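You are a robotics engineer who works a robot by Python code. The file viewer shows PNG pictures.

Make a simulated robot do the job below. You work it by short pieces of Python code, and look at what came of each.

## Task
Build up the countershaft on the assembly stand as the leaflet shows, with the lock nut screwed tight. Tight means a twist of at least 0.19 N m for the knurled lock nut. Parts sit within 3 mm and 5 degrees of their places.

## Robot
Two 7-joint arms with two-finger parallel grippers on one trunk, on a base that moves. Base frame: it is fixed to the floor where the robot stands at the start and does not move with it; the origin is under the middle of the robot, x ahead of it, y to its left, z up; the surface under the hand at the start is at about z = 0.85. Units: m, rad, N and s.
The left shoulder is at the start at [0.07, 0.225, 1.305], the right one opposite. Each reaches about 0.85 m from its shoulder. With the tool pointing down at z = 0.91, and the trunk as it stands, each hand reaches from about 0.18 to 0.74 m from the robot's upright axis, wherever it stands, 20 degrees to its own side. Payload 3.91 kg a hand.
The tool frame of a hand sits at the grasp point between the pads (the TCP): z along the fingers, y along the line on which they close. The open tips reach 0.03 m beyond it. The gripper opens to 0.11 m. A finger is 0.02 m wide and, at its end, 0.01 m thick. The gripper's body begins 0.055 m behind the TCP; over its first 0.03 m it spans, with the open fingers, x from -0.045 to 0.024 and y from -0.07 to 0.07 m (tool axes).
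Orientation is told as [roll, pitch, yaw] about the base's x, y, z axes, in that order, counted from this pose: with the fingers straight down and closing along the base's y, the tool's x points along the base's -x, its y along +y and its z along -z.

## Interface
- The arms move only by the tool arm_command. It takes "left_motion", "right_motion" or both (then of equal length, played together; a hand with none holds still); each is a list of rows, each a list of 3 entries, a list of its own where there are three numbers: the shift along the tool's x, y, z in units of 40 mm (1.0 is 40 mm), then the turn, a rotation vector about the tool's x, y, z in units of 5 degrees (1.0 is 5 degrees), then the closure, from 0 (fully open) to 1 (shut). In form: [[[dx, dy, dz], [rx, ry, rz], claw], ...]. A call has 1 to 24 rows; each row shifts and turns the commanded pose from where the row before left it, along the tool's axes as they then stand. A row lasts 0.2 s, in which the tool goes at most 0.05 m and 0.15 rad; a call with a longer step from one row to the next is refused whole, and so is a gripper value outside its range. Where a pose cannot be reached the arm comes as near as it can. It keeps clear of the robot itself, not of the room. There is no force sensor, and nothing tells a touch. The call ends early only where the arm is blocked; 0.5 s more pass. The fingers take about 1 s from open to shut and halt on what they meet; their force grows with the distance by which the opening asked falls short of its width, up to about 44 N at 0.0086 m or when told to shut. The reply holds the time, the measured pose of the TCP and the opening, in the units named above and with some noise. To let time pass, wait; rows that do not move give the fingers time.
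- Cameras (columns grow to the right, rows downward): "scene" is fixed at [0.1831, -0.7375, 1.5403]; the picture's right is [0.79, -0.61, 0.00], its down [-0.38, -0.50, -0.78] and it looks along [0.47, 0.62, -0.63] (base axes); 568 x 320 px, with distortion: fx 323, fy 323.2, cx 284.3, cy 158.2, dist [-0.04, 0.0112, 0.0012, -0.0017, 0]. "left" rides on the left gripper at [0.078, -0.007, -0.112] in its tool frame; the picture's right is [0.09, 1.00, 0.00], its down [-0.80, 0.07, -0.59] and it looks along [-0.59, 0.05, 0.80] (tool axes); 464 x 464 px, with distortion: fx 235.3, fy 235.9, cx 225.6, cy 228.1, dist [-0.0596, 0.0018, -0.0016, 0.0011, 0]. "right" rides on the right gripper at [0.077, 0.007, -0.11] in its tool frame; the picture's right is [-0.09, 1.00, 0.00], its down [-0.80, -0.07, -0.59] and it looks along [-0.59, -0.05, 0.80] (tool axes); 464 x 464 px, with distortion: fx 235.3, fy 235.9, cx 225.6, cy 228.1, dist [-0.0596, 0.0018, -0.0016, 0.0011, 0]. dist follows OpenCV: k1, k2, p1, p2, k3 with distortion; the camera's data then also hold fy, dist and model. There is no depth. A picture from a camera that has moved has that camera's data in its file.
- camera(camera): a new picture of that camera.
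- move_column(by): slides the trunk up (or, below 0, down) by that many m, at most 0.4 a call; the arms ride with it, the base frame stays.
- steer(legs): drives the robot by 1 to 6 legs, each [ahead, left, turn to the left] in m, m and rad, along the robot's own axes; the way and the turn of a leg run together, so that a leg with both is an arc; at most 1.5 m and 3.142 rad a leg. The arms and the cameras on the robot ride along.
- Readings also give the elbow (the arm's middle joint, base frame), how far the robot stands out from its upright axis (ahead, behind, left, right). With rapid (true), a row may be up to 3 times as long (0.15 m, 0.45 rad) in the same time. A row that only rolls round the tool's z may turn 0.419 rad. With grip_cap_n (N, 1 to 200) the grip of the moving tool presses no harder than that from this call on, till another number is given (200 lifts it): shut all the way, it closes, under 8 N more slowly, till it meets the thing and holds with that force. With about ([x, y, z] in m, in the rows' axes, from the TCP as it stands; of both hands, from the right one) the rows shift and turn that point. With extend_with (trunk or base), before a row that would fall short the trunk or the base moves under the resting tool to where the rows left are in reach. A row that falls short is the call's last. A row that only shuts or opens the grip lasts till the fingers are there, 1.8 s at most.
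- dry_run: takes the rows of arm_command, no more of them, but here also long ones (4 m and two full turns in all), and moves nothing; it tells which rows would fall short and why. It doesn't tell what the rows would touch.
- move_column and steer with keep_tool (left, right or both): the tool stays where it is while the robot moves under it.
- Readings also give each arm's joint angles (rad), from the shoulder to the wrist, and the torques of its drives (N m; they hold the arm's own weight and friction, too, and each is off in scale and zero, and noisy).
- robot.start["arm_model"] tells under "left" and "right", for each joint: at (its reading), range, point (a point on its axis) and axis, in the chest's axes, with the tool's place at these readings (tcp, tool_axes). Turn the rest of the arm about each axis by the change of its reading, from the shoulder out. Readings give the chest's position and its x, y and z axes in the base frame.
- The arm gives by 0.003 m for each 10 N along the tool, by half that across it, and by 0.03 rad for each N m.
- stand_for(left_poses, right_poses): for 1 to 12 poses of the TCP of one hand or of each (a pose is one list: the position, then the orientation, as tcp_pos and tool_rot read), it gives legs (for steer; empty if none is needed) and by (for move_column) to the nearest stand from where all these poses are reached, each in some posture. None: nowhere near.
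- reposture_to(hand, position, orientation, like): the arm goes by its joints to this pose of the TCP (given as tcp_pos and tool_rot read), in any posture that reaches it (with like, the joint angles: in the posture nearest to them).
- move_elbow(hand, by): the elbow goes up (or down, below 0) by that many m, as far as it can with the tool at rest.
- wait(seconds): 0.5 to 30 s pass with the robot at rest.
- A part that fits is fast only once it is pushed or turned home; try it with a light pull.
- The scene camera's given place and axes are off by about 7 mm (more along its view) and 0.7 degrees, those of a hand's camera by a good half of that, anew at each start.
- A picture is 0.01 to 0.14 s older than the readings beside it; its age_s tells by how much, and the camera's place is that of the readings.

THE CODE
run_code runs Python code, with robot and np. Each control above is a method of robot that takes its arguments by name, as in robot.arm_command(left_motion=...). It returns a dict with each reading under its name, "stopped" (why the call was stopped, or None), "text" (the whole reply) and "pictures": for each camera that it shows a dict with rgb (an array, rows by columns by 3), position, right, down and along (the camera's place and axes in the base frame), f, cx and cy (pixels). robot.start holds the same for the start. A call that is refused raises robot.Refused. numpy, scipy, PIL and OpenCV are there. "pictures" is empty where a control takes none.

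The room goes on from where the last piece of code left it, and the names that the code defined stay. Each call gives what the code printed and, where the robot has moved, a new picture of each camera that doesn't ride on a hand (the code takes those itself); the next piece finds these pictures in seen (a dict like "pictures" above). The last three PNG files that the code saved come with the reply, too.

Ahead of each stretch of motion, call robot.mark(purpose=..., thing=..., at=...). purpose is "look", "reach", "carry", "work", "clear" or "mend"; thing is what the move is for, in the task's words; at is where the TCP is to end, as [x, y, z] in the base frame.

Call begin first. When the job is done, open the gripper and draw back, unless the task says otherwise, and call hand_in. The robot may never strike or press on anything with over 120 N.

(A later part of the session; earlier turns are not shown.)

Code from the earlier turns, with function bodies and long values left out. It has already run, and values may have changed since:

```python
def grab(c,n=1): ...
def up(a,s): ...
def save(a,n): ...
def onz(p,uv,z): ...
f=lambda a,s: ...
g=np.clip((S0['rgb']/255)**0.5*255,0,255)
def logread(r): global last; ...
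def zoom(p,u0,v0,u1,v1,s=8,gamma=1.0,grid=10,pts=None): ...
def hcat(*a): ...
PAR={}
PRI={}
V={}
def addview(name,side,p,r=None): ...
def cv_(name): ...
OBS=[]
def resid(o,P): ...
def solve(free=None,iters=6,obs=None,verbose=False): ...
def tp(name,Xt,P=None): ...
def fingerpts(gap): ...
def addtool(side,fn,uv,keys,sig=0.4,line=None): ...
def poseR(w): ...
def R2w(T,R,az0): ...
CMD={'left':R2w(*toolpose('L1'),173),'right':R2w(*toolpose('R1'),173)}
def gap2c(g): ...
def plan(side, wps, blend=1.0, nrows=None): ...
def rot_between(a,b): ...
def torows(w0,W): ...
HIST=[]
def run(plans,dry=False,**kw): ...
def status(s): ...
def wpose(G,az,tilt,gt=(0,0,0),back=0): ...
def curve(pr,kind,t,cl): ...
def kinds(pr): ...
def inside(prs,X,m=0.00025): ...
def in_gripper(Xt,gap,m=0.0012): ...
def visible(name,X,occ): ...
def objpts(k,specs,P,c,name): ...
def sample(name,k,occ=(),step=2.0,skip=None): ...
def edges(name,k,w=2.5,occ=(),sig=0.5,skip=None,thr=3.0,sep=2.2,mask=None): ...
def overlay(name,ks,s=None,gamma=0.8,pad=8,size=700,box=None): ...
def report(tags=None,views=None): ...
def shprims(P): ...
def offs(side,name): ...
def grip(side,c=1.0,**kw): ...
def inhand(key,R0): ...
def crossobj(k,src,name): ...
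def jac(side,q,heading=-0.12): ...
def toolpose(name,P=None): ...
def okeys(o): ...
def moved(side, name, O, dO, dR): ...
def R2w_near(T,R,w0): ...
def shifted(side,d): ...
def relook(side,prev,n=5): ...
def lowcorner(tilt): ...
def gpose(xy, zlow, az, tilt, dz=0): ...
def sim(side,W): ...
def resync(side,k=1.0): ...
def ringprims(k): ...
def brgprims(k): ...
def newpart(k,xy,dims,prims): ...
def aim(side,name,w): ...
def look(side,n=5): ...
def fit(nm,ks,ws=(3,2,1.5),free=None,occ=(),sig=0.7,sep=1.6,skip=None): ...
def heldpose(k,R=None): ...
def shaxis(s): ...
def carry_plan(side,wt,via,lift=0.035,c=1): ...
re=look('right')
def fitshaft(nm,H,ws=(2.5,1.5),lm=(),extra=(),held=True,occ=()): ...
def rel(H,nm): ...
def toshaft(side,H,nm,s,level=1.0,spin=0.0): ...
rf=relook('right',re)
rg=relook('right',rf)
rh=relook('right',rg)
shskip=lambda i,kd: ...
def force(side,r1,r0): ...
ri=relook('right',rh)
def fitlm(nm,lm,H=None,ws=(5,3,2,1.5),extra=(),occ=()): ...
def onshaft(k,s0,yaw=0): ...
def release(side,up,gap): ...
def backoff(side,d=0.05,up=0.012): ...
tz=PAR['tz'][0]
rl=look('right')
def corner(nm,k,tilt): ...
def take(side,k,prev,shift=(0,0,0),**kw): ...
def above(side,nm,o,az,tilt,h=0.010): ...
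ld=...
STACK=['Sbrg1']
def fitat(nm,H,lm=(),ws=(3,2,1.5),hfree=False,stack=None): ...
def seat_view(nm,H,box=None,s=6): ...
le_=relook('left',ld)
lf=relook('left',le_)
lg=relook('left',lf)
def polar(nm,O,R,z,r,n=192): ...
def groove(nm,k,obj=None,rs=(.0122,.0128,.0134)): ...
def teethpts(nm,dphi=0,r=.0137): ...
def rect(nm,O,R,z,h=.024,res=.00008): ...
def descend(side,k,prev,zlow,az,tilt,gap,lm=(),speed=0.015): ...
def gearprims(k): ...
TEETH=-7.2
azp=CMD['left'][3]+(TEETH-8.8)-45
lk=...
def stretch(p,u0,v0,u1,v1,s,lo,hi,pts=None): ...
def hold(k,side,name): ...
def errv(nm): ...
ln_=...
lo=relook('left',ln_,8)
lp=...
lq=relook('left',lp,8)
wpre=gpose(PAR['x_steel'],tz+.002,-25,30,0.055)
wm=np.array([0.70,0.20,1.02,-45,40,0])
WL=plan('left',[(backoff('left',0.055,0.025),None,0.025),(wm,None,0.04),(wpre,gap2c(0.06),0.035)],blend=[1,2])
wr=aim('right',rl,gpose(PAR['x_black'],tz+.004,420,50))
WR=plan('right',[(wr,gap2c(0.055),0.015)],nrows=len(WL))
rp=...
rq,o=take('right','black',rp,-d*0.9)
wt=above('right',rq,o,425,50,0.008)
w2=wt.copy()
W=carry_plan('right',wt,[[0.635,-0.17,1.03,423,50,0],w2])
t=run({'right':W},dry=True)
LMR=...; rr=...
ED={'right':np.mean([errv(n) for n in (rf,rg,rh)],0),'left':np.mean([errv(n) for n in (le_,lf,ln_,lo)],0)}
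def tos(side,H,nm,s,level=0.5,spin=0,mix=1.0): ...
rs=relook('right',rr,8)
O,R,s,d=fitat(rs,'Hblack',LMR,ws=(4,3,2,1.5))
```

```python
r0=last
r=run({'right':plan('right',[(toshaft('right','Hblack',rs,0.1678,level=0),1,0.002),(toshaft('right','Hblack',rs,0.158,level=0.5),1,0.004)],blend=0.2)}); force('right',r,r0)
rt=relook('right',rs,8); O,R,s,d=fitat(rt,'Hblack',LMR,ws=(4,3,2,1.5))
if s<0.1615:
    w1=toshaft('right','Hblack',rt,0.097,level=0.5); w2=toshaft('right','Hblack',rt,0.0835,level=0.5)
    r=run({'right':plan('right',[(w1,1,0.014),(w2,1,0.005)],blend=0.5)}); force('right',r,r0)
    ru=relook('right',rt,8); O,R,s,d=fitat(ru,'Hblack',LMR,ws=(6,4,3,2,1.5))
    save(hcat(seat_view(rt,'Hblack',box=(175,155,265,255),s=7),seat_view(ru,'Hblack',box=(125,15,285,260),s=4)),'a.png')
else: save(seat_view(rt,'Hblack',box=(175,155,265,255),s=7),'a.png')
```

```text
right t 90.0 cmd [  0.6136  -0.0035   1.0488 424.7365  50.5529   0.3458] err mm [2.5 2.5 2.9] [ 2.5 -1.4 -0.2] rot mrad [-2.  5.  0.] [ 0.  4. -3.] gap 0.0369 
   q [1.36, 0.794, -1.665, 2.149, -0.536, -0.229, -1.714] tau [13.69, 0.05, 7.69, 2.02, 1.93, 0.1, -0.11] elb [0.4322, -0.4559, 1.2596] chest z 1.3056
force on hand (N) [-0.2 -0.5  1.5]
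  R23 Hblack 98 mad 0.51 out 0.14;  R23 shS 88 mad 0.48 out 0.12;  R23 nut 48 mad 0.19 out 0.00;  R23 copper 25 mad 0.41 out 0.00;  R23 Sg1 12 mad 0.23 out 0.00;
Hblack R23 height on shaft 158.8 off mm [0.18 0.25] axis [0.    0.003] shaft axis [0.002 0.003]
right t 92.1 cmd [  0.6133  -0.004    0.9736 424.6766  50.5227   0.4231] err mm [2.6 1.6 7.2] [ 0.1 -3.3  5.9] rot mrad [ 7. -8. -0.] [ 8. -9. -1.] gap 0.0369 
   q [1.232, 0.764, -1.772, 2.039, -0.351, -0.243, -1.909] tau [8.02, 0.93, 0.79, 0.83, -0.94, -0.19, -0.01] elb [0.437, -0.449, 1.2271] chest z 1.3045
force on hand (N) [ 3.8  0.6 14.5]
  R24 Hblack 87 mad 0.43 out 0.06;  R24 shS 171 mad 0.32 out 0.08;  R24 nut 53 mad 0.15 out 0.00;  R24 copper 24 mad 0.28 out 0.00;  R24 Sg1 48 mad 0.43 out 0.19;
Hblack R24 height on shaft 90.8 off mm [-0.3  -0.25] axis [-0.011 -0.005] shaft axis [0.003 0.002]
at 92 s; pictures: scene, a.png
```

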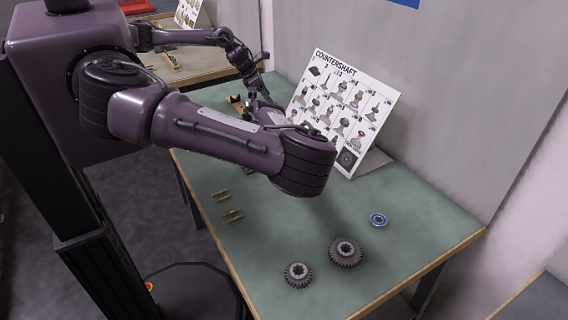

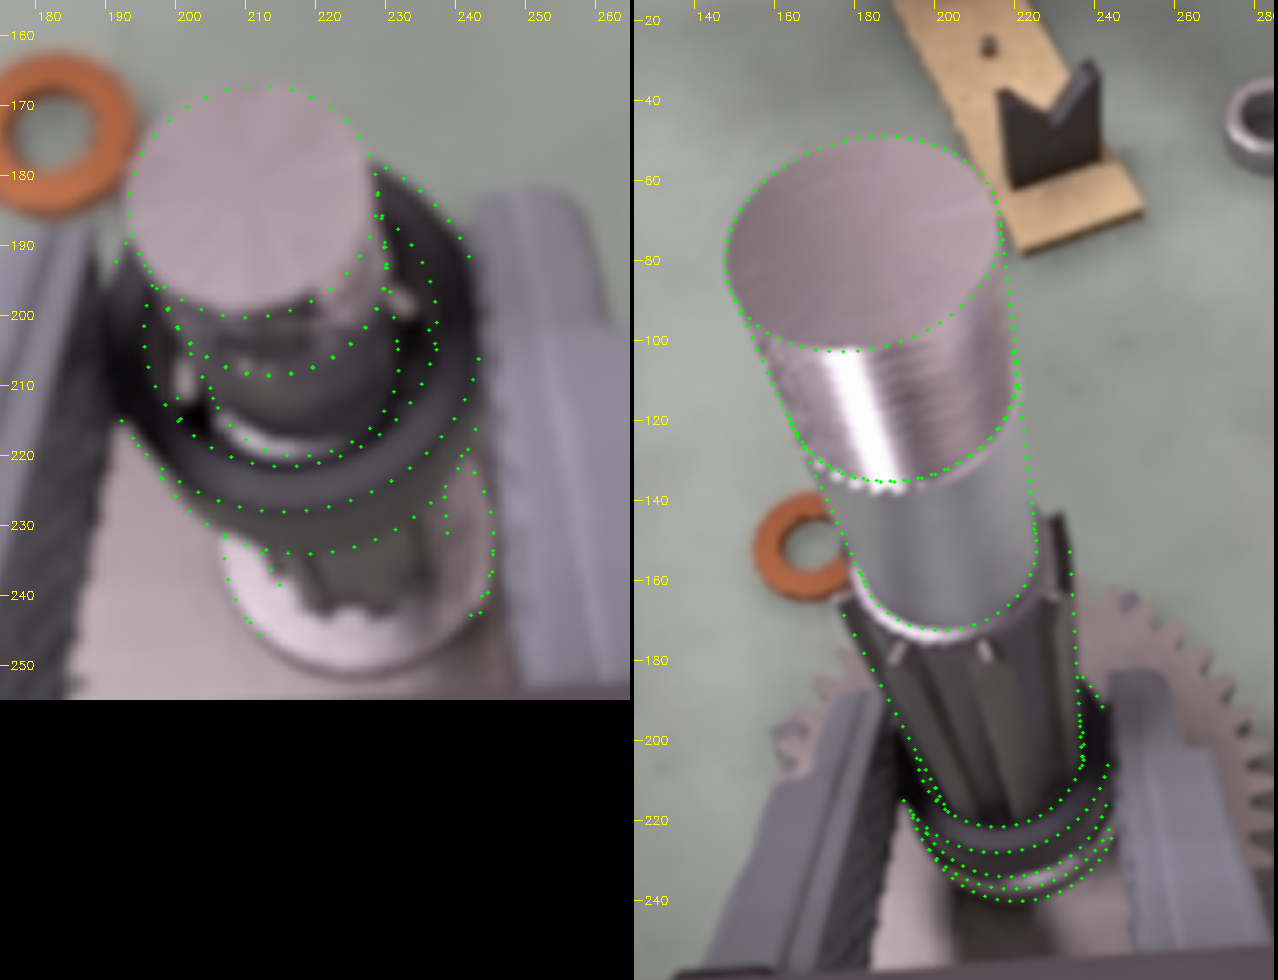

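```python
robot.mark(purpose='clear',thing='black sleeve',at=list(backoff('right')[:3]))
release('right',0.0065,0.056)
wb_=backoff('right',0.11,0.035)
r=run({'right':plan('right',[(backoff('right',0.05,0.012),None,0.025),(wb_,gap2c(0.064),0.035)])})
rv_=look('right',10); onshaft('black',0.0905); STACK.append('Sblack')
S3=grab('scene',12); addview('S3','scene',S3)
save(hcat(up(V[rv_]['img'][:280],2),seat_view(rv_,None,box=(140,0,300,170),s=5)),'a.png')
```

```text
right t 93.2 cmd [  0.6133  -0.004    0.9801 424.6766  50.5227   0.4231] err mm [ 2.3  2.3 -0.5] [ 1.6 -2.1 -0.5] rot mrad [ 1. -2. -1.] [ 2. -5. -0.] gap 0.0558 
   q [1.234, 0.764, -1.77, 2.044, -0.361, -0.248, -1.902] tau [14.43, 0.32, 7.57, 3.68, 1.44, 0.26, -0.03] elb [0.437, -0.449, 1.2271] chest z 1.3048
right t 94.6 cmd [  0.5663  -0.1034   1.0151 424.6766  50.5227   0.4231] err mm [1.7 0.6 2.8] [ 3.2 -2.1  2.5] rot mrad [-1. -2. -3.] [ 1. -2. -2.] gap 0.064 
   q [1.286, 1.204, -1.758, 2.302, -0.428, -0.091, -1.983] tau [10.75, 2.24, 6.25, 3.02, 1.4, 0.41, -0.05] elb [0.3261, -0.5177, 1.2663] chest z 1.3048
at 95 s; pictures: scene, a.png
```

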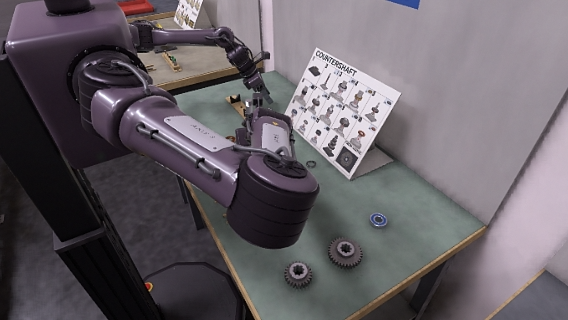

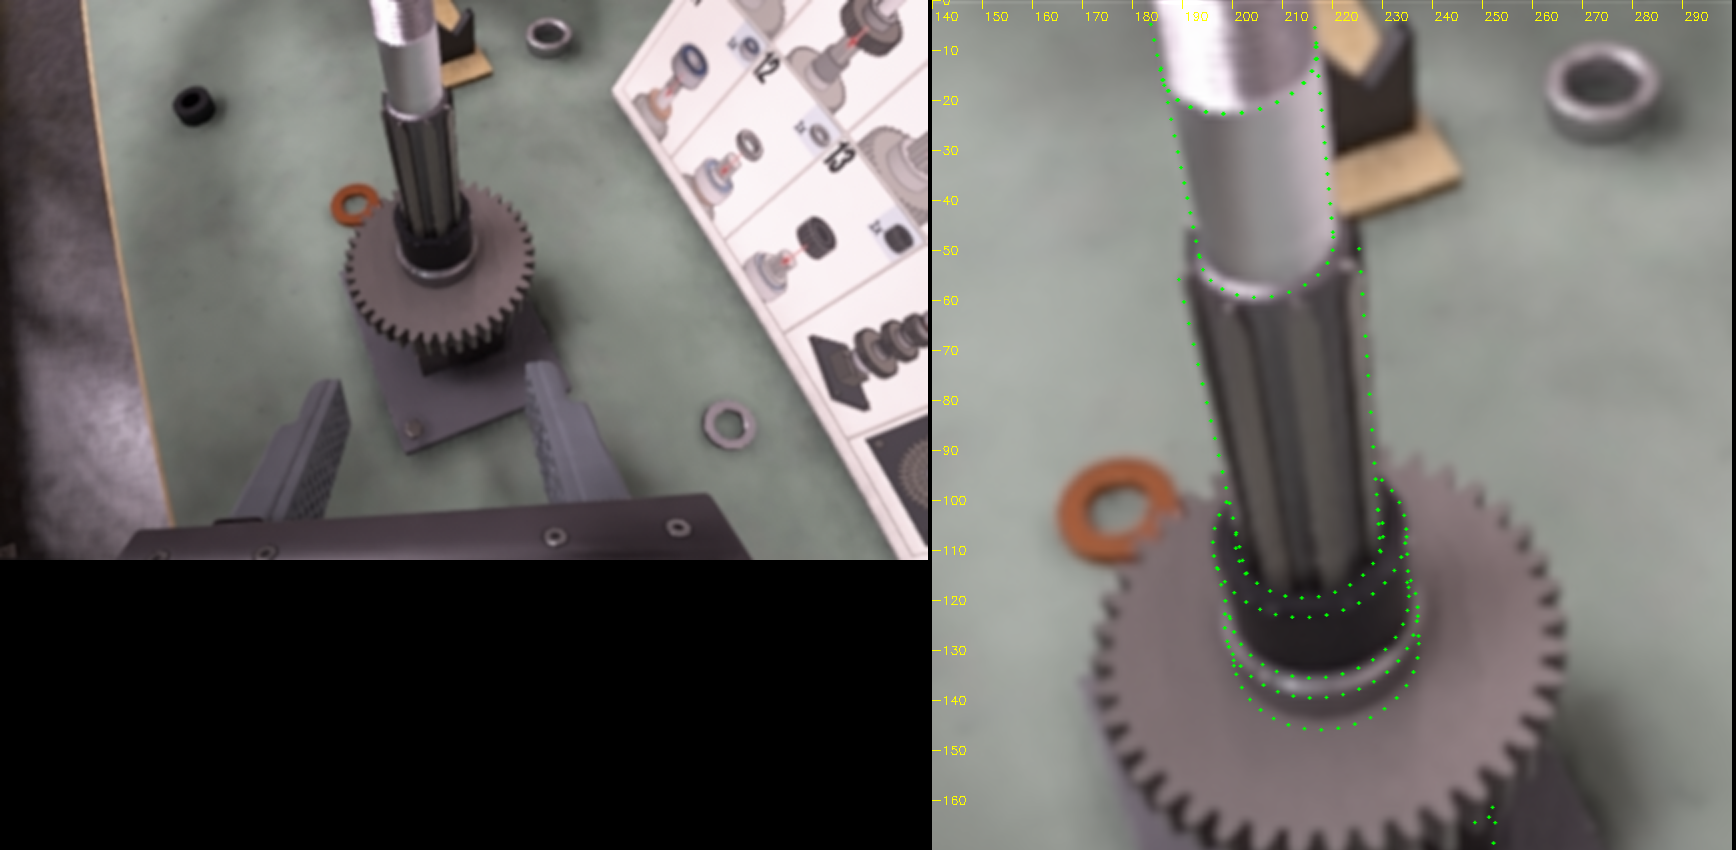

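```python
PAR['s_g1'][0]=0.0655; PRI['s_g1'][0][0]=0.065
PAR['sh'][10]=.2078
for w_ in (3,2,1.5):
    for k in ['shS','Sg1','Sblack','nut','steel','washer','copper']: edges(rv_,k,w_,occ=['shS','stand']+STACK,sig=0.7,sep=1.4,skip=shskip if k=='shS' else None)
    sd=solve(free=['v_'+rv_,'shS','s_g1','s_black'],iters=3,obs=[o for o in OBS if o['view']==rv_])
report(views=[rv_]); print(PAR['s_g1'],sd['s_g1'],PAR['s_black'],sd['s_black'],PAR['shS'])
save(seat_view(rv_,None,box=(180,85,255,160),s=10),'a.png')
G2=-1.27
azk=425-(TEETH-G2)-45; print(azk)
zg2=tz+PAR['d_g2'][3]+0.003
wpre=gpose(PAR['x_g2'],zg2,azk,45,0.04)
wm=(CMD['right']+wpre)/2; wm[0]+=0.02; wm[2]+=0.015
W=plan('right',[(wm,None,0.04),(wpre,gap2c(0.064),0.04)],blend=3); t=run({'right':W},dry=True); print(len(W),t)
if t.startswith('every'):
    robot.mark(purpose='reach',thing='middle gear',at=list(gpose(PAR['x_g2'],zg2,azk,45)[:3]))
    r=run({'right':W}); rw=look('right'); fit(rw,['g2','brg2'],ws=(5,3,1.5)); print(groove(rw,'g2'))
    save(hcat(up(V[rw]['img'][:280],2),overlay(rw,['g2'],size=550)),'b.png')
```

```text
R25 shS 61 mad 0.39 out 0.16;  R25 Sg1 51 mad 0.54 out 0.06;  R25 Sblack 71 mad 0.33 out 0.06;  R25 nut 46 mad 0.21 out 0.00;  R25 steel 56 mad 0.28 out 0.00;  R25 washer 34 mad 0.24 out 0.06;  R25 copper 24 mad 0.26 out 0.04;
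[ 0.0638 -0.0003  0.0002] [0.0007 0.0002 0.0004] [ 0.09   -0.0002  0.0001] [0.0005 0.0002 0.0003] [-0.0003 -0.0005 -0.0006  0.0091 -0.0023 -0.0001]
385.93
11 every row is in reach
right t 97.8 cmd [  0.5736  -0.4598   0.9337 385.93    45.       0.    ] err mm [1.4 0.9 3.1] [-0.9 -1.3  1.4] rot mrad [-1.  4. -3.] [-1.  1. -4.] gap 0.064 
   q [1.094, 1.723, -1.792, 1.892, -0.18, 0.215, -2.0] tau [6.53, 5.99, 6.71, 1.2, 1.25, 0.22, -0.03] elb [0.1788, -0.5265, 1.3082] chest z 1.3013
  R26 g2 47 mad 0.31 out 0.04;  R26 brg2 114 mad 0.52 out 0.12;
(np.float64(-1.0320375710059047), np.float64(0.4587499717011172))
at 98 s; pictures: scene, a.png, b.png
```

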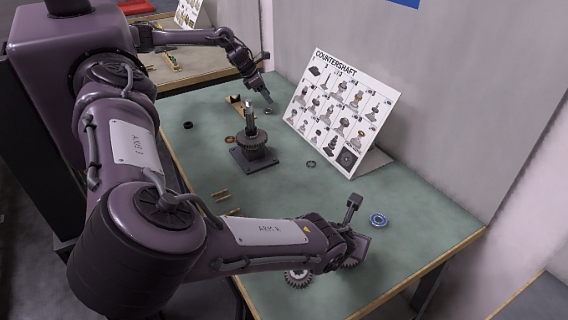

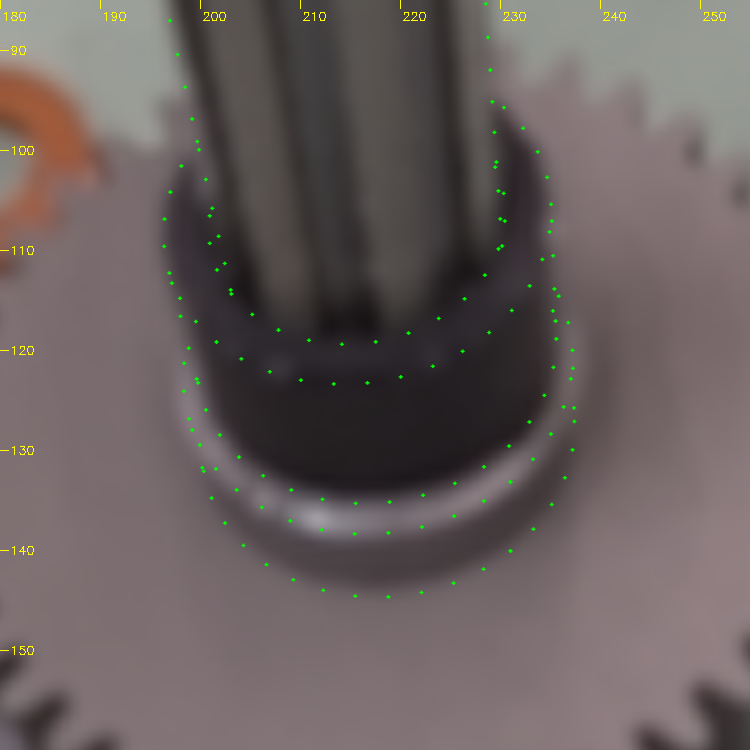

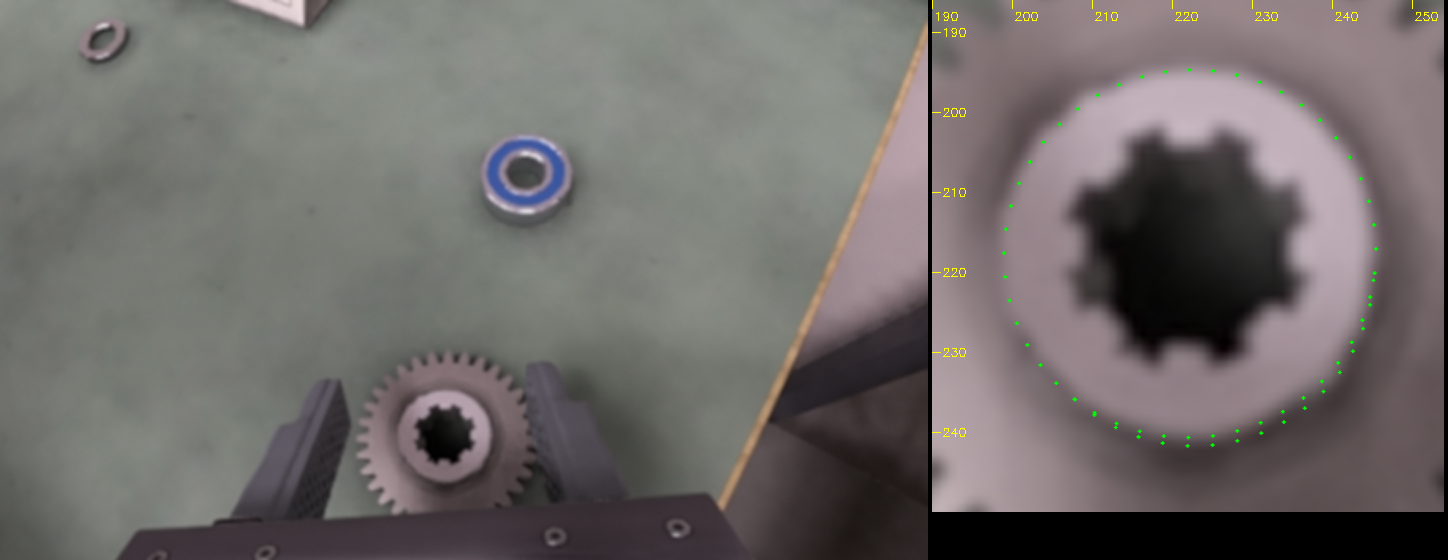

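```python
zg2=tz+0.0165
rx,d=descend('right','g2',rw,zg2,azk,45,0.058,['washer'])
assert np.abs(d).max()<0.004
ry,o=take('right','g2',rx,-d*0.9); g=groove(ry,'g2','Hg2'); print(g)
azp=CMD['right'][3]+(TEETH-g[0])+45; print(azp)
wt=above('right',ry,o,azp,45,0.006); wt[:3]+=np.array([.0015,.0005,0]); w2=wt.copy(); w2[:3]+=[0.003,-0.10,0.018]
W=carry_plan('right',wt,[[0.61,-0.28,1.02,410,45,0],w2],lift=0.045); t=run({'right':W},dry=True); print(len(W),t)
print(np.array([(x[:3]+poseR(x)@o)-shaxis(PAR['sh'][10]) for x in W])[-8:])
if t.startswith('every') and abs(last['right_finger_gap']-0.0414)<0.002:
    robot.mark(purpose='carry',thing='middle gear',at=list(wpose(shaxis(0.110),azp,45,o)[:3]))
    r=run({'right':W}); rz=look('right',12); fitat(rz,'Hg2',['nut','steel']); print(groove(rz,'g2','Hg2'),errv(rz))
    S_=sample(rz,'shS',['Hg2'])
    save(hcat(seat_view(rz,'Hg2',box=(178,165,258,245),s=8),stretch(V[rz]['p'],195,185,245,230,14,30,150,np.vstack([x[3] for x in S_]))),'a.png')
```

```text
right t 99.2 cmd [  0.5733  -0.4596   0.8924 385.5516  45.1815   0.0297] err mm [ 3.5 -4.5  8.7] [-0.9 -4.1  6.9] rot mrad [-22. -25.  -6.] [-21. -28.  -8.] gap 0.0594 
   q [1.03, 1.635, -1.854, 1.81, -0.023, 0.194, -2.014] tau [-0.12, 3.16, -0.65, 2.67, -1.63, 0.74, 0.27] elb [0.2026, -0.5295, 1.2993] chest z 1.3023
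  R27 g2 36 mad 0.37 out 0.08;  R27 washer 17 mad 0.25 out 0.00;
corner mm [ 3.3 -5.7 23.9]
Traceback (most recent call last):
  File "code64", line 4, in <module>
    assert np.abs(d).max()<0.004
           ^^^^^^^^^^^^^^^^^^^^^
AssertionError
at 99 s; pictures: scene
```

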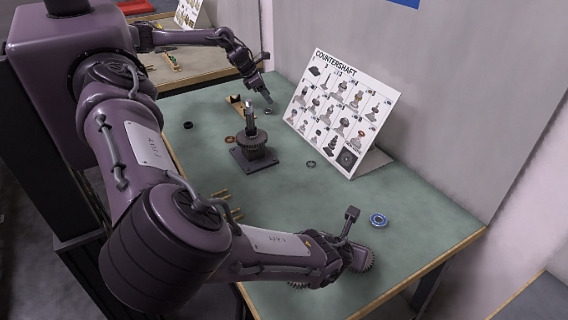

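```python
force('right',last,HIST[-2])
S4=grab('scene',10); addview('S4','scene',S4)
save(hcat(up(V[rx]['img'][:300],2),overlay(rx,['g2'],box=(150,130,300,260),s=5)),'a.png')
save(zoom(S4,270,195,400,305,9,0.6),'b.png')
print(HIST[-1]['text'])
```

```text
force on hand (N) [ 4.3 -5.1 13.5]
time_s: 99.2
left_tcp_pos: [0.8304, 0.2253, 0.9384]
left_tool_rot: [-0.001, 0.526, 2.705]
left_finger_gap: 0.0604
left_joint angles: [0.803, 0.974, -0.922, 1.504, -0.946, -0.375, -1.724]
left_joint torques: [14.31, 5.0, 12.48, 1.96, 1.15, 0.19, 0.35]
left_elbow: [0.4612, 0.4377, 1.1824]
right_tcp_pos: [0.5768, -0.4641, 0.9011]
right_tool_rot: [0.043, 0.801, -2.671]
right_finger_gap: 0.0594
right_joint angles: [1.03, 1.635, -1.854, 1.81, -0.023, 0.194, -2.014]
right_joint torques: [-0.12, 3.16, -0.65, 2.67, -1.63, 0.74, 0.27]
right_elbow: [0.2026, -0.5295, 1.2993]
right joints allow a turn about the tool's z of: [4.887, -0.873]
trunk travel left (down, up): [-0.797, 0.143]
robot x, y, heading: [0.2017, -0.0007, -0.12]
stands out: [0.634, 0.265, 0.539, 0.583]
chest position: [0.2025, -0.0021, 1.3023]
chest axes: [[0.9927, -0.1203, -0.0024], [0.1203, 0.9927, 0.0005], [0.0023, -0.0007, 1.0]]
at 99 s; pictures: a.png, b.png
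```

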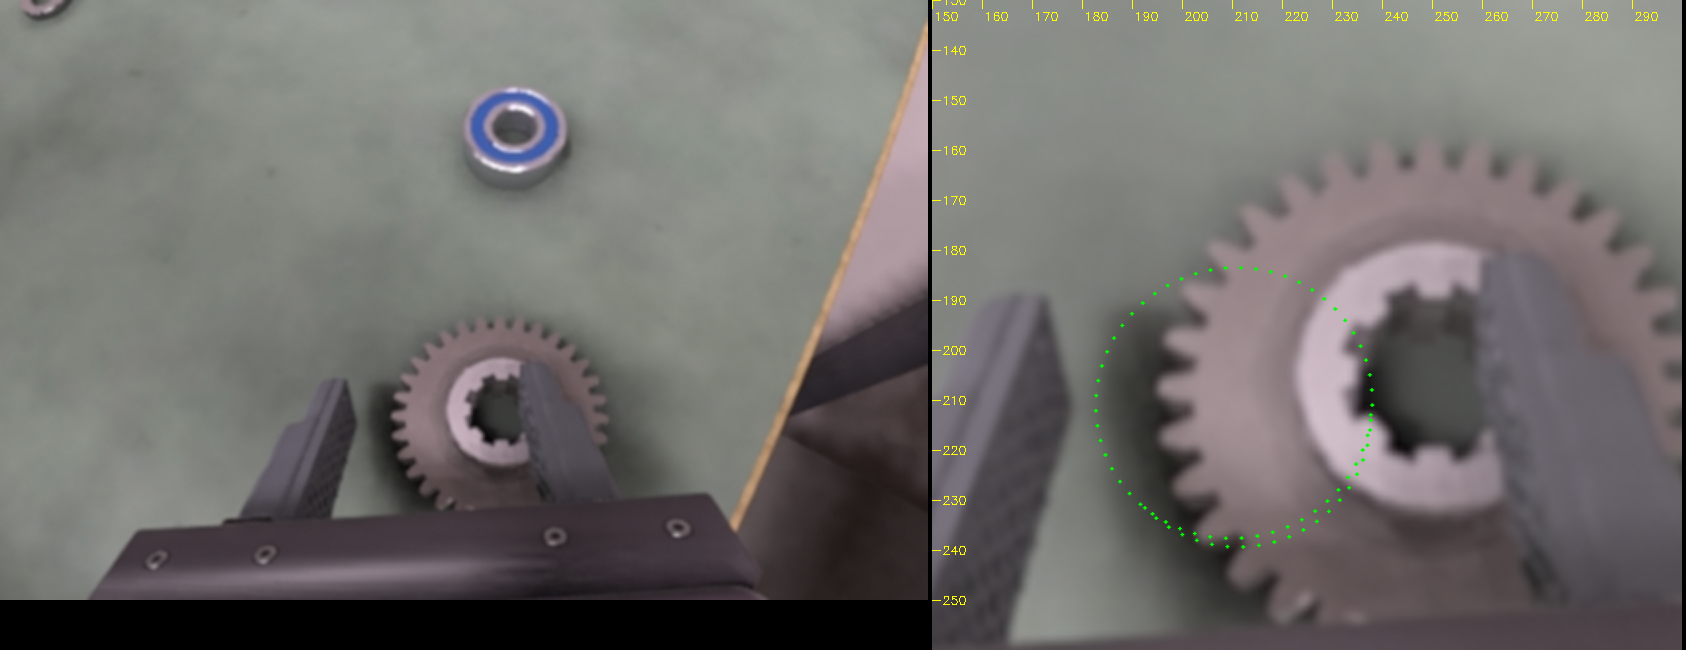

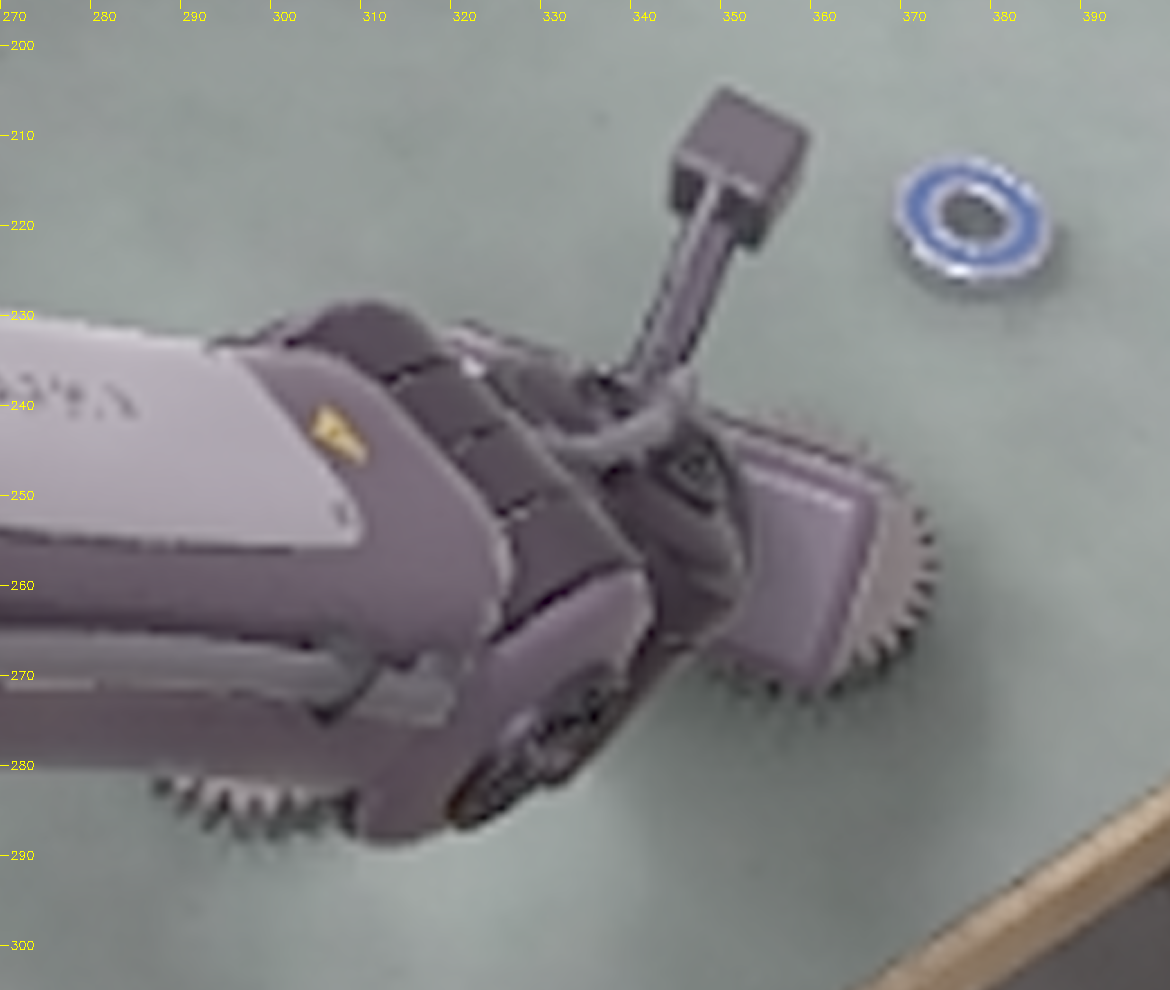

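```python
OBS[:]=[o for o in OBS if not(o['view']==rx)]
robot.mark(purpose='mend',thing='middle gear',at=list(CMD['right'][:3]+[0,0,0.028]))
r=run({'right':plan('right',[(shifted('right',[0,0,0.028]),gap2c(0.064),0.014)])})
r28=look('right',8)
def replace_part(k,xy):
    # the part has moved: keep its old sightings under another name
    for o in OBS:
        if o['tag']==k: o['dead']=True
    OBS[:]=[o for o in OBS if not o.get('dead')]; PAR['x_'+k][:]=xy[:2]; PRI['d_'+k]=(PAR['d_'+k].copy(),np.ones(len(PAR['d_'+k]))*.0003)
save(up(V[r28]['img'][:280],3),'a.png')
```

```text
right t 100.3 cmd [  0.5733  -0.4596   0.9204 385.5516  45.1815   0.0297] err mm [1.6 0.6 0.2] [ 0.2 -0.8 -0.6] rot mrad [1. 5. 1.] [-2.  4. -2.] gap 0.0628 
   q [1.054, 1.688, -1.801, 1.864, -0.127, 0.208, -1.997] tau [6.63, 6.51, 6.31, 0.89, 1.28, 0.39, -0.01] elb [0.1882, -0.5283, 1.3055] chest z 1.2997
at 100 s; pictures: scene, a.png
```

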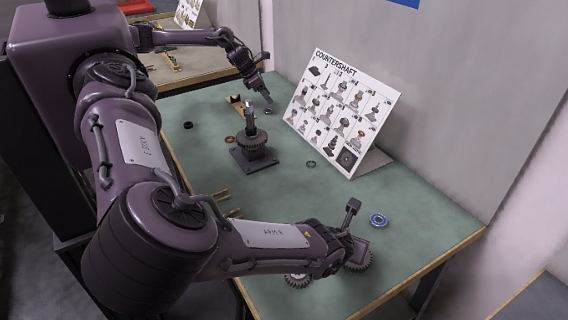

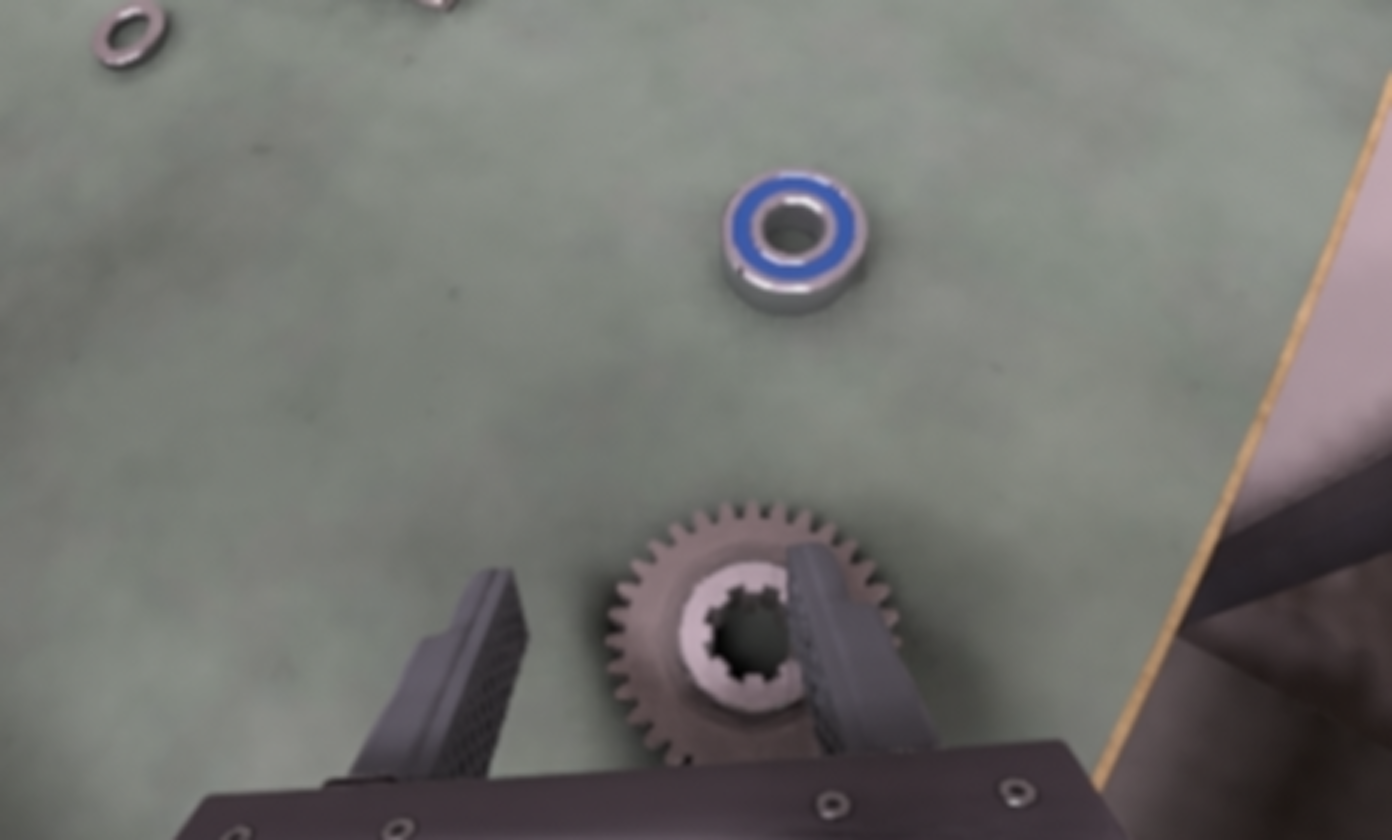

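```python
PAR['d_brg2'][:]=[.0212,.0102,.0125,.018,.0128]; PRI['d_brg2']=(PAR['d_brg2'].copy(),np.ones(5)*.002)
for w_ in (2.5,1.5):
    for v in [rw,r28,'R1',ld,le_,lk]: edges(v,'brg2',w_,sig=0.7,sep=1.4)
    edges(r28,'washer',w_+1,sig=0.7,sep=1.3); edges(rw,'washer',w_,sig=0.7,sep=1.3)
    sd=solve(free=['x_brg2','d_brg2','v_'+rw,'v_'+r28],iters=3)
report(tags=['brg2']); print(PAR['x_brg2'],PAR['d_brg2'])
old=PAR['x_g2'].copy(); replace_part('g2',onz(cv_(r28),f((752,636),3),tz+PAR['d_g2'][2]))
fit(r28,['g2'],ws=(4,2,1.5),free=['x_g2']); print(PAR['x_g2'],PAR['x_g2']-old,groove(r28,'g2'))
G2=groove(r28,'g2')[0]; azk=425-(TEETH-G2)-45; print(azk)
w=aim('right',r28,gpose(PAR['x_g2'],tz+0.036,azk,45))
r=run({'right':plan('right',[(w,gap2c(0.064),0.014)])})
r29=relook('right',r28,8); fit(r29,['g2','brg2'],ws=(5,3,1.5),free=['v_'+r29,'x_g2']); corner(r29,'g2',45); print(groove(r29,'g2'))
save(hcat(overlay(r29,['g2'],box=(150,130,300,260),s=6),overlay(r29,['brg2'],size=500)),'a.png')
```

```text
L21 brg2 39 mad 0.33 out 0.03;  L22 brg2 39 mad 0.45 out 0.03;  L23 brg2 42 mad 0.35 out 0.07;  L24 brg2 45 mad 0.44 out 0.09;  L25 brg2 20 mad 0.50 out 0.10;  R26 brg2 116 mad 0.46 out 0.14;  R28 brg2 109 mad 0.47 out 0.17;  R1 brg2 71 mad 0.35 out 0.11;  L13 brg2 48 mad 0.24 out 0.04;  L14 brg2 51 mad 0.33 out 0.06;  L20 brg2 48 mad 0.33 out 0.04;
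[ 0.7283 -0.4376] [0.0217 0.0115 0.012  0.0174 0.0123]
  R28 brg2 109 mad 0.47 out 0.17;  R28 washer 61 mad 0.33 out 0.10;  R28 g2 26 mad 0.12 out 0.00;
[ 0.5981 -0.4754] [ 0.0113 -0.022 ] (np.float64(-2.4204687931089737), np.float64(0.46707472594989535))
384.779531206891
right t 101.5 cmd [  0.584   -0.4819   0.9138 384.7684  45.2707  -0.0406] err mm [0.6 0.4 1.1] [ 0.1 -1.1  0.8] rot mrad [-3.  5. -2.] [-3.  4. -3.] gap 0.0641 
   q [1.049, 1.651, -1.792, 1.773, -0.122, 0.253, -1.984] tau [6.39, 7.06, 6.4, 0.83, 1.41, 0.21, -0.08] elb [0.1989, -0.528, 1.2996] chest z 1.2997
  R29 g2 58 mad 0.16 out 0.03;  R29 brg2 120 mad 0.52 out 0.12;
corner mm [-1.  -1.9 38.7]
(np.float64(-1.0312698199895003), np.float64(0.5252341821453546))
at 102 s; pictures: scene, a.png
```

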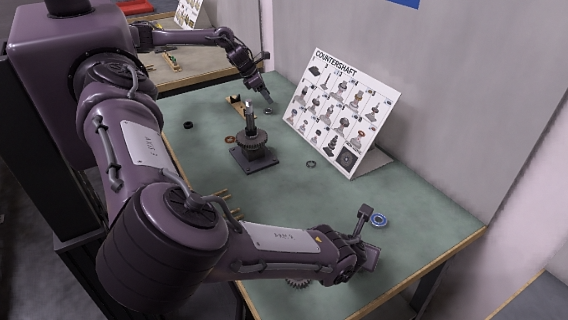

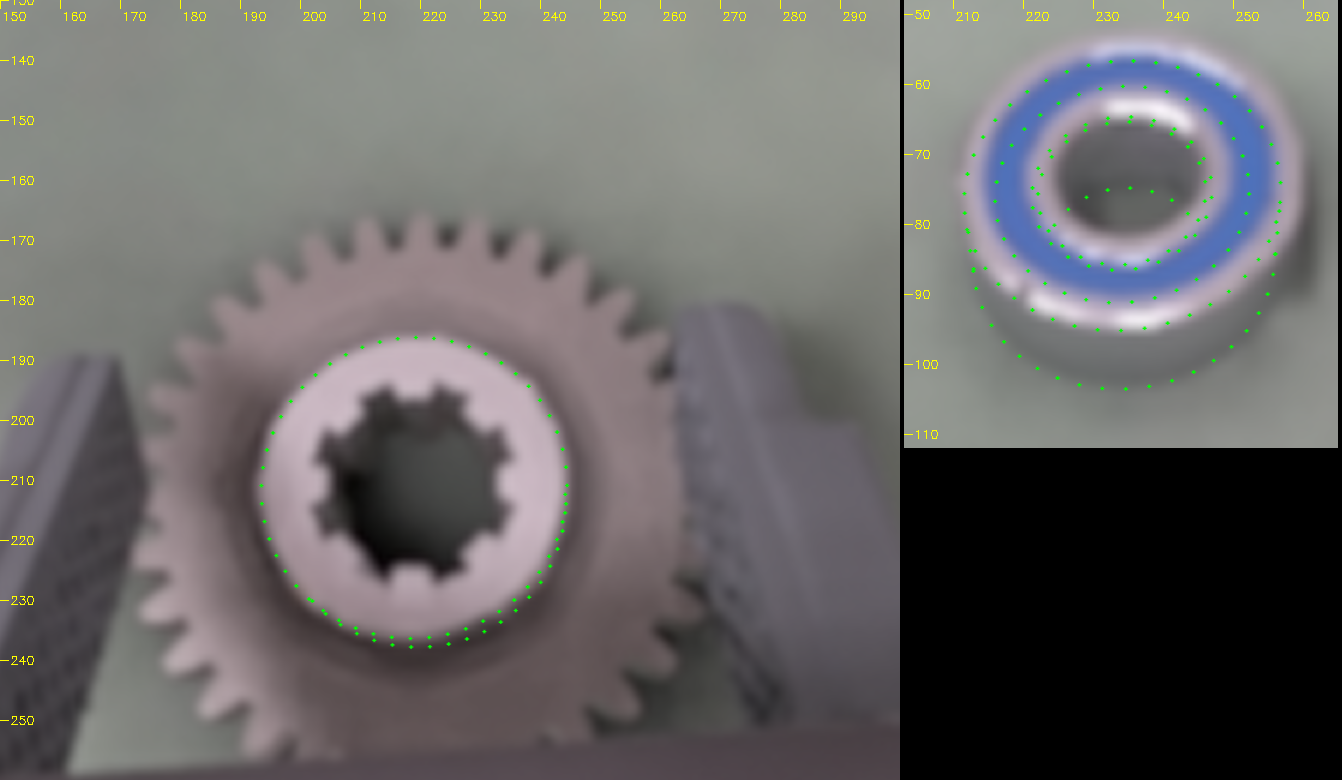

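```python
OBS[:]=[o for o in OBS if o['tag'] not in('brg2','pt_p_blue')]
PAR['d_brg2'][:]=[.0235,.0102,.0135,.020,.0135]; PRI['d_brg2']=(PAR['d_brg2'].copy(),np.ones(5)*.002)
PAR['x_brg2'][:]=onz(cv_(r29),(235.3,73.3),tz+.0135)[:2]
for w_ in (2.5,1.8,1.5):
    for v in [rw,r28,r29,'R1',ld,le_,lk]: edges(v,'brg2',w_,sig=0.7,sep=1.4)
    sd=solve(free=['x_brg2','d_brg2','v_'+rw,'v_'+r28,'v_'+r29,'x_g2'],iters=3)
report(tags=['brg2']); print(PAR['x_brg2'],PAR['d_brg2']); corner(r29,'g2',45)
robot.mark(purpose='reach',thing='middle gear',at=list(gpose(PAR['x_g2'],zg2,azk,45)[:3]))
r30,d=descend('right','g2',r29,zg2,azk,45,0.060,['brg2'],speed=0.01)
save(hcat(overlay(r30,['g2'],box=(150,130,300,260),s=6),overlay(r30,['brg2'],size=500)),'a.png')
assert np.abs(d).max()<0.004
ry,o=take('right','g2',r30,-d*0.9); g=groove(ry,'g2','Hg2'); print(g)
```

```text
R26 brg2 209 mad 0.24 out 0.01;  R28 brg2 223 mad 0.28 out 0.04;  R29 brg2 222 mad 0.28 out 0.02;  R1 brg2 108 mad 0.35 out 0.02;  L13 brg2 57 mad 0.23 out 0.00;  L14 brg2 76 mad 0.33 out 0.04;  L20 brg2 68 mad 0.27 out 0.01;
[ 0.7302 -0.4386] [0.0233 0.0098 0.0127 0.0197 0.0137]
corner mm [-0.9 -1.8 38. ]
right t 102.8 cmd [  0.5848  -0.4802   0.8923 384.5517  45.3286   0.1314] err mm [0.2 0.6 1.3] [-0.7 -4.  -0.6] rot mrad [2. 3. 0.] [ 2.  1. -0.] gap 0.0598 
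   q [1.014, 1.597, -1.822, 1.723, -0.052, 0.257, -1.976] tau [7.2, 8.12, 6.31, 1.02, 1.27, 0.25, -0.08] elb [0.2143, -0.5315, 1.2893] chest z 1.2997
  R30 g2 76 mad 0.24 out 0.05;  R30 brg2 237 mad 0.32 out 0.07;
corner mm [ 0.1 -0.  16.9]
right t 104.0 cmd [  0.5847  -0.4801   0.8919 384.5517  45.3286   0.1314] err mm [0.7 0.5 1. ] [-1.  -2.7 -1.1] rot mrad [ 1.  4. -4.] [-0.  1. -4.] gap 0.0411 
   q [1.011, 1.599, -1.824, 1.726, -0.047, 0.251, -1.976] tau [6.41, 7.04, 5.67, 1.1, 1.06, 0.68, 0.01] elb [0.2142, -0.5296, 1.2897] chest z 1.3023
  R31 Hg2 62 mad 0.22 out 0.06;
in hand [-0.021  -0.0006  0.0427] axis [0.     0.0009 1.    ]
(np.float64(-1.434642410671021), np.float64(0.5603757243563502))
at 104 s; pictures: scene, a.png
```

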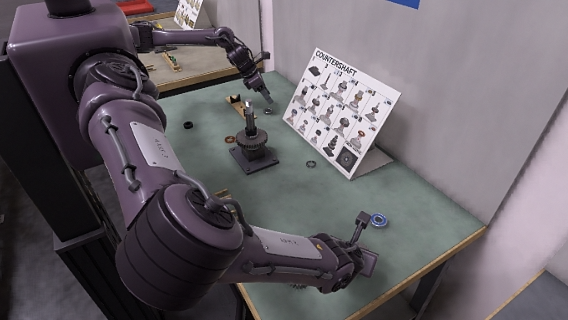

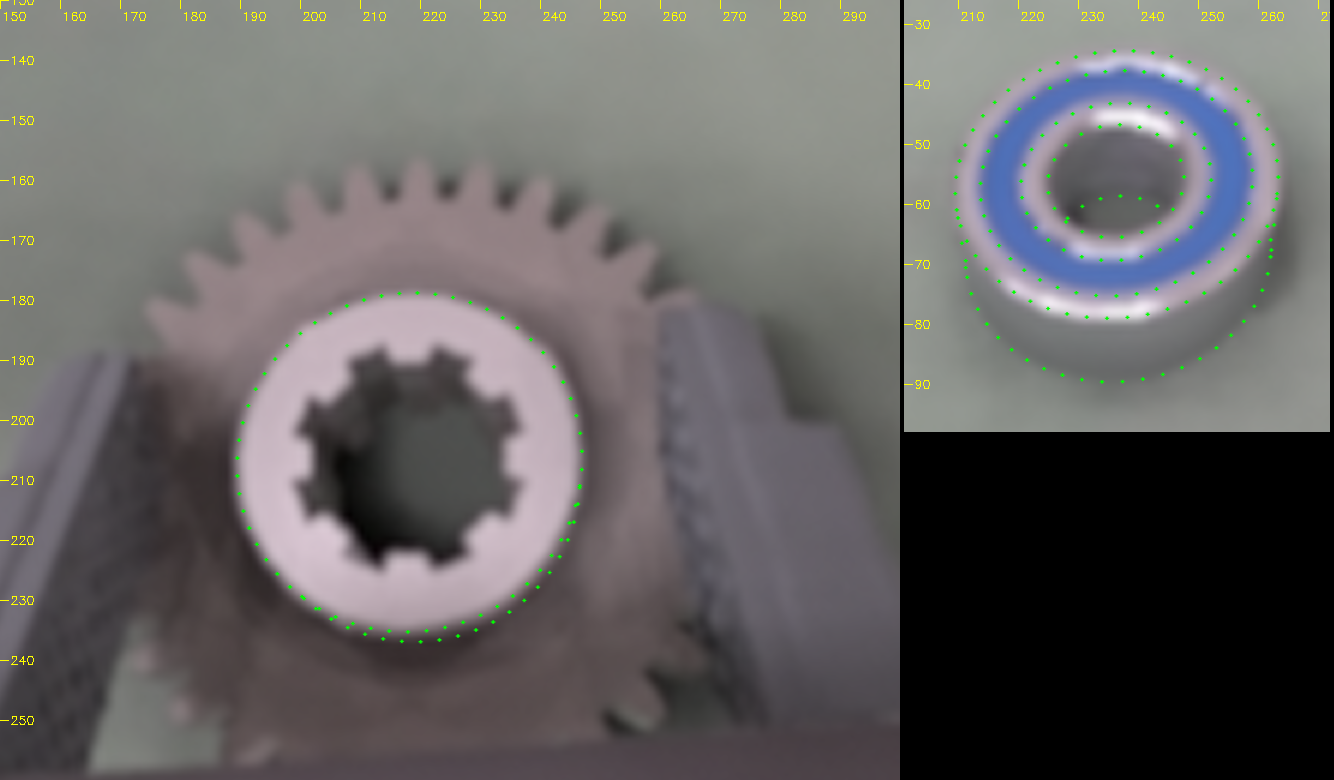

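```python
azp=CMD['right'][3]+(TEETH-(-1.2))+45; print(azp)
wt=above('right',ry,o,azp,45,0.007); w2=wt.copy(); w2[:3]+=[0.003,-0.10,0.018]
W=carry_plan('right',wt,[[0.615,-0.29,1.02,410,45,0],w2],lift=0.045); t=run({'right':W},dry=True); print(len(W),t)
print(np.array([(x[:3]+poseR(x)@o)-shaxis(PAR['sh'][10]) for x in W])[-8:])
if t.startswith('every'):
    robot.mark(purpose='carry',thing='middle gear',at=list(wpose(shaxis(0.110),azp,45,o)[:3]))
    r=run({'right':W}); rz=look('right',12); PAR['shS'][:]=0; fitat(rz,'Hg2',['nut','steel']); print(groove(rz,'g2','Hg2'),errv(rz))
    S_=sample(rz,'shS',['Hg2'])
    save(hcat(seat_view(rz,'Hg2',box=(178,165,258,245),s=8),stretch(V[rz]['p'],195,185,245,230,14,30,150,np.vstack([x[3] for x in S_]))),'a.png')
```

```text
423.5517474485004
18 every row is in reach
[[ 0.0026 -0.1764 -0.0252]
 [ 0.0025 -0.1439 -0.0062]
 [ 0.0022 -0.1117  0.0084]
 [ 0.0017 -0.0802  0.0172]
 [ 0.001  -0.0504  0.0193]
 [ 0.0001 -0.0217  0.0176]
 [-0.0006  0.0001  0.0115]
 [-0.0006  0.0003  0.0043]]
right t 108.7 cmd [  0.6149  -0.0039   1.1183 423.5517  45.       0.    ] err mm [ 0.7 -3.7  2. ] [ 1.7 -6.1 -0.2] rot mrad [ 4.  1. -2.] [ 4.  1. -2.] gap 0.0411 
   q [1.492, 0.75, -1.449, 2.201, -0.883, -0.161, -1.419] tau [16.42, -0.16, 10.12, 0.23, 2.52, -0.21, -0.07] elb [0.4507, -0.4511, 1.2817] chest z 1.3003
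  R32 Hg2 68 mad 0.36 out 0.06;  R32 shS 18 mad 0.41 out 0.22;  R32 nut 48 mad 0.20 out 0.00;  R32 steel 57 mad 0.23 out 0.00;
Hg2 R32 height on shaft 212.5 off mm [ 0.59 -5.31] axis [-0.003 -0.002] shaft axis [-0.006 -0.004]
(np.float64(-8.200151477104406), np.float64(0.5572807056684134)) [ 0.0006 -0.0043  0.001 ]
at 109 s; pictures: scene, a.png
```

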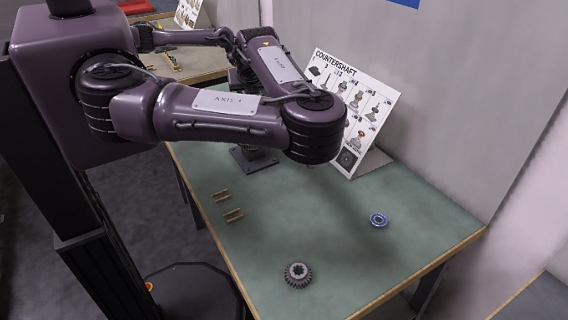

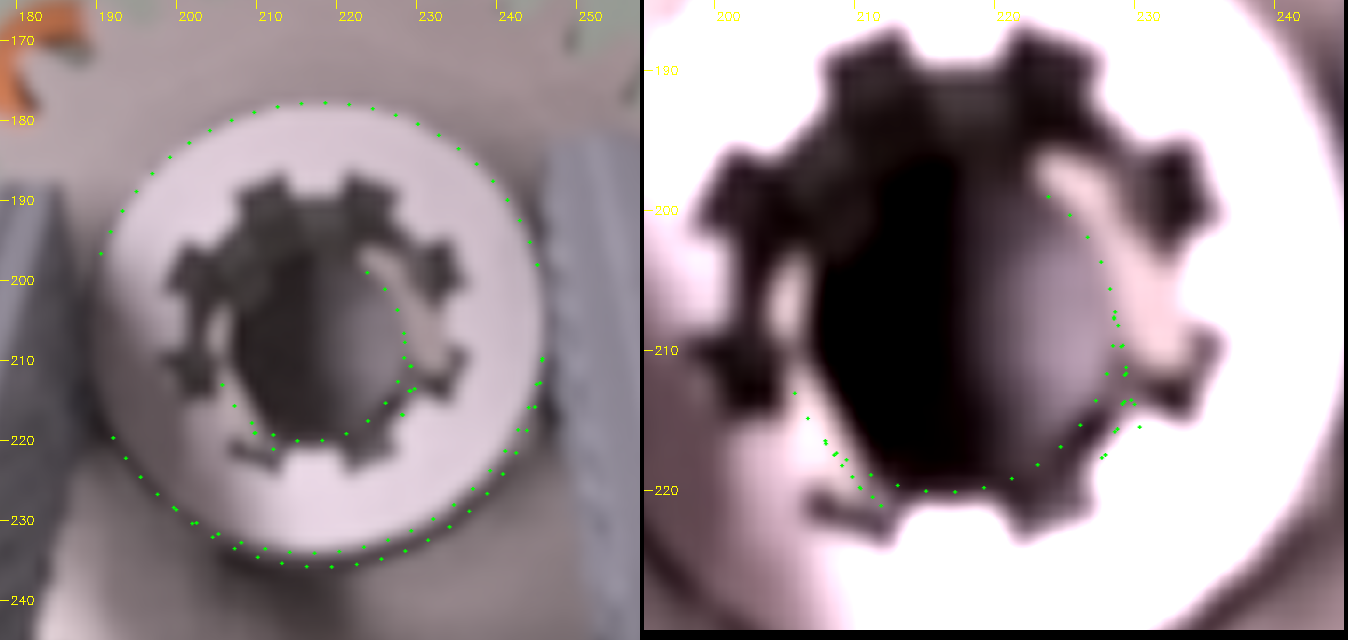

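```python
PAR['shS'][:]=0
w=tos('right','Hg2',rz,0.2100,level=0.5,spin=0.7,mix=0.7); print(w-CMD['right'])
r=run({'right':plan('right',[(w,1,0.003)])})
r33=relook('right',rz,12); fitat(r33,'Hg2',['nut','steel']); print(groove(r33,'g2','Hg2'),errv(r33))
S_=sample(r33,'shS',['Hg2'])
save(hcat(seat_view(r33,'Hg2',box=(178,165,258,245),s=8),stretch(V[r33]['p'],195,185,245,230,14,10,150,np.vstack([x[3] for x in S_]))),'a.png')
```

```text
[ 0.0003  0.0037 -0.0034  0.6411 -0.085   0.0833]
right t 109.5 cmd [  0.6151  -0.0002   1.1149 424.1929  44.915    0.0833] err mm [1.6 0.  1. ] [ 2.3 -3.8  0.6] rot mrad [-2.  4. -6.] [ 3.  2. -5.] gap 0.0411 
   q [1.489, 0.726, -1.454, 2.183, -0.881, -0.164, -1.426] tau [17.06, -0.29, 10.74, 0.11, 2.44, -0.23, -0.05] elb [0.4551, -0.4434, 1.2831] chest z 1.3003
  R33 Hg2 69 mad 0.35 out 0.10;  R33 shS 21 mad 0.20 out 0.00;  R33 nut 43 mad 0.18 out 0.00;  R33 steel 51 mad 0.22 out 0.02;
Hg2 R33 height on shaft 209.7 off mm [0.24 0.74] axis [-0.     0.004] shaft axis [-0.001 -0.003]
(np.float64(-7.529364093910992), np.float64(0.5184151422838801)) [ 0.0013 -0.0015  0.0015]
at 110 s; pictures: scene, a.png
```

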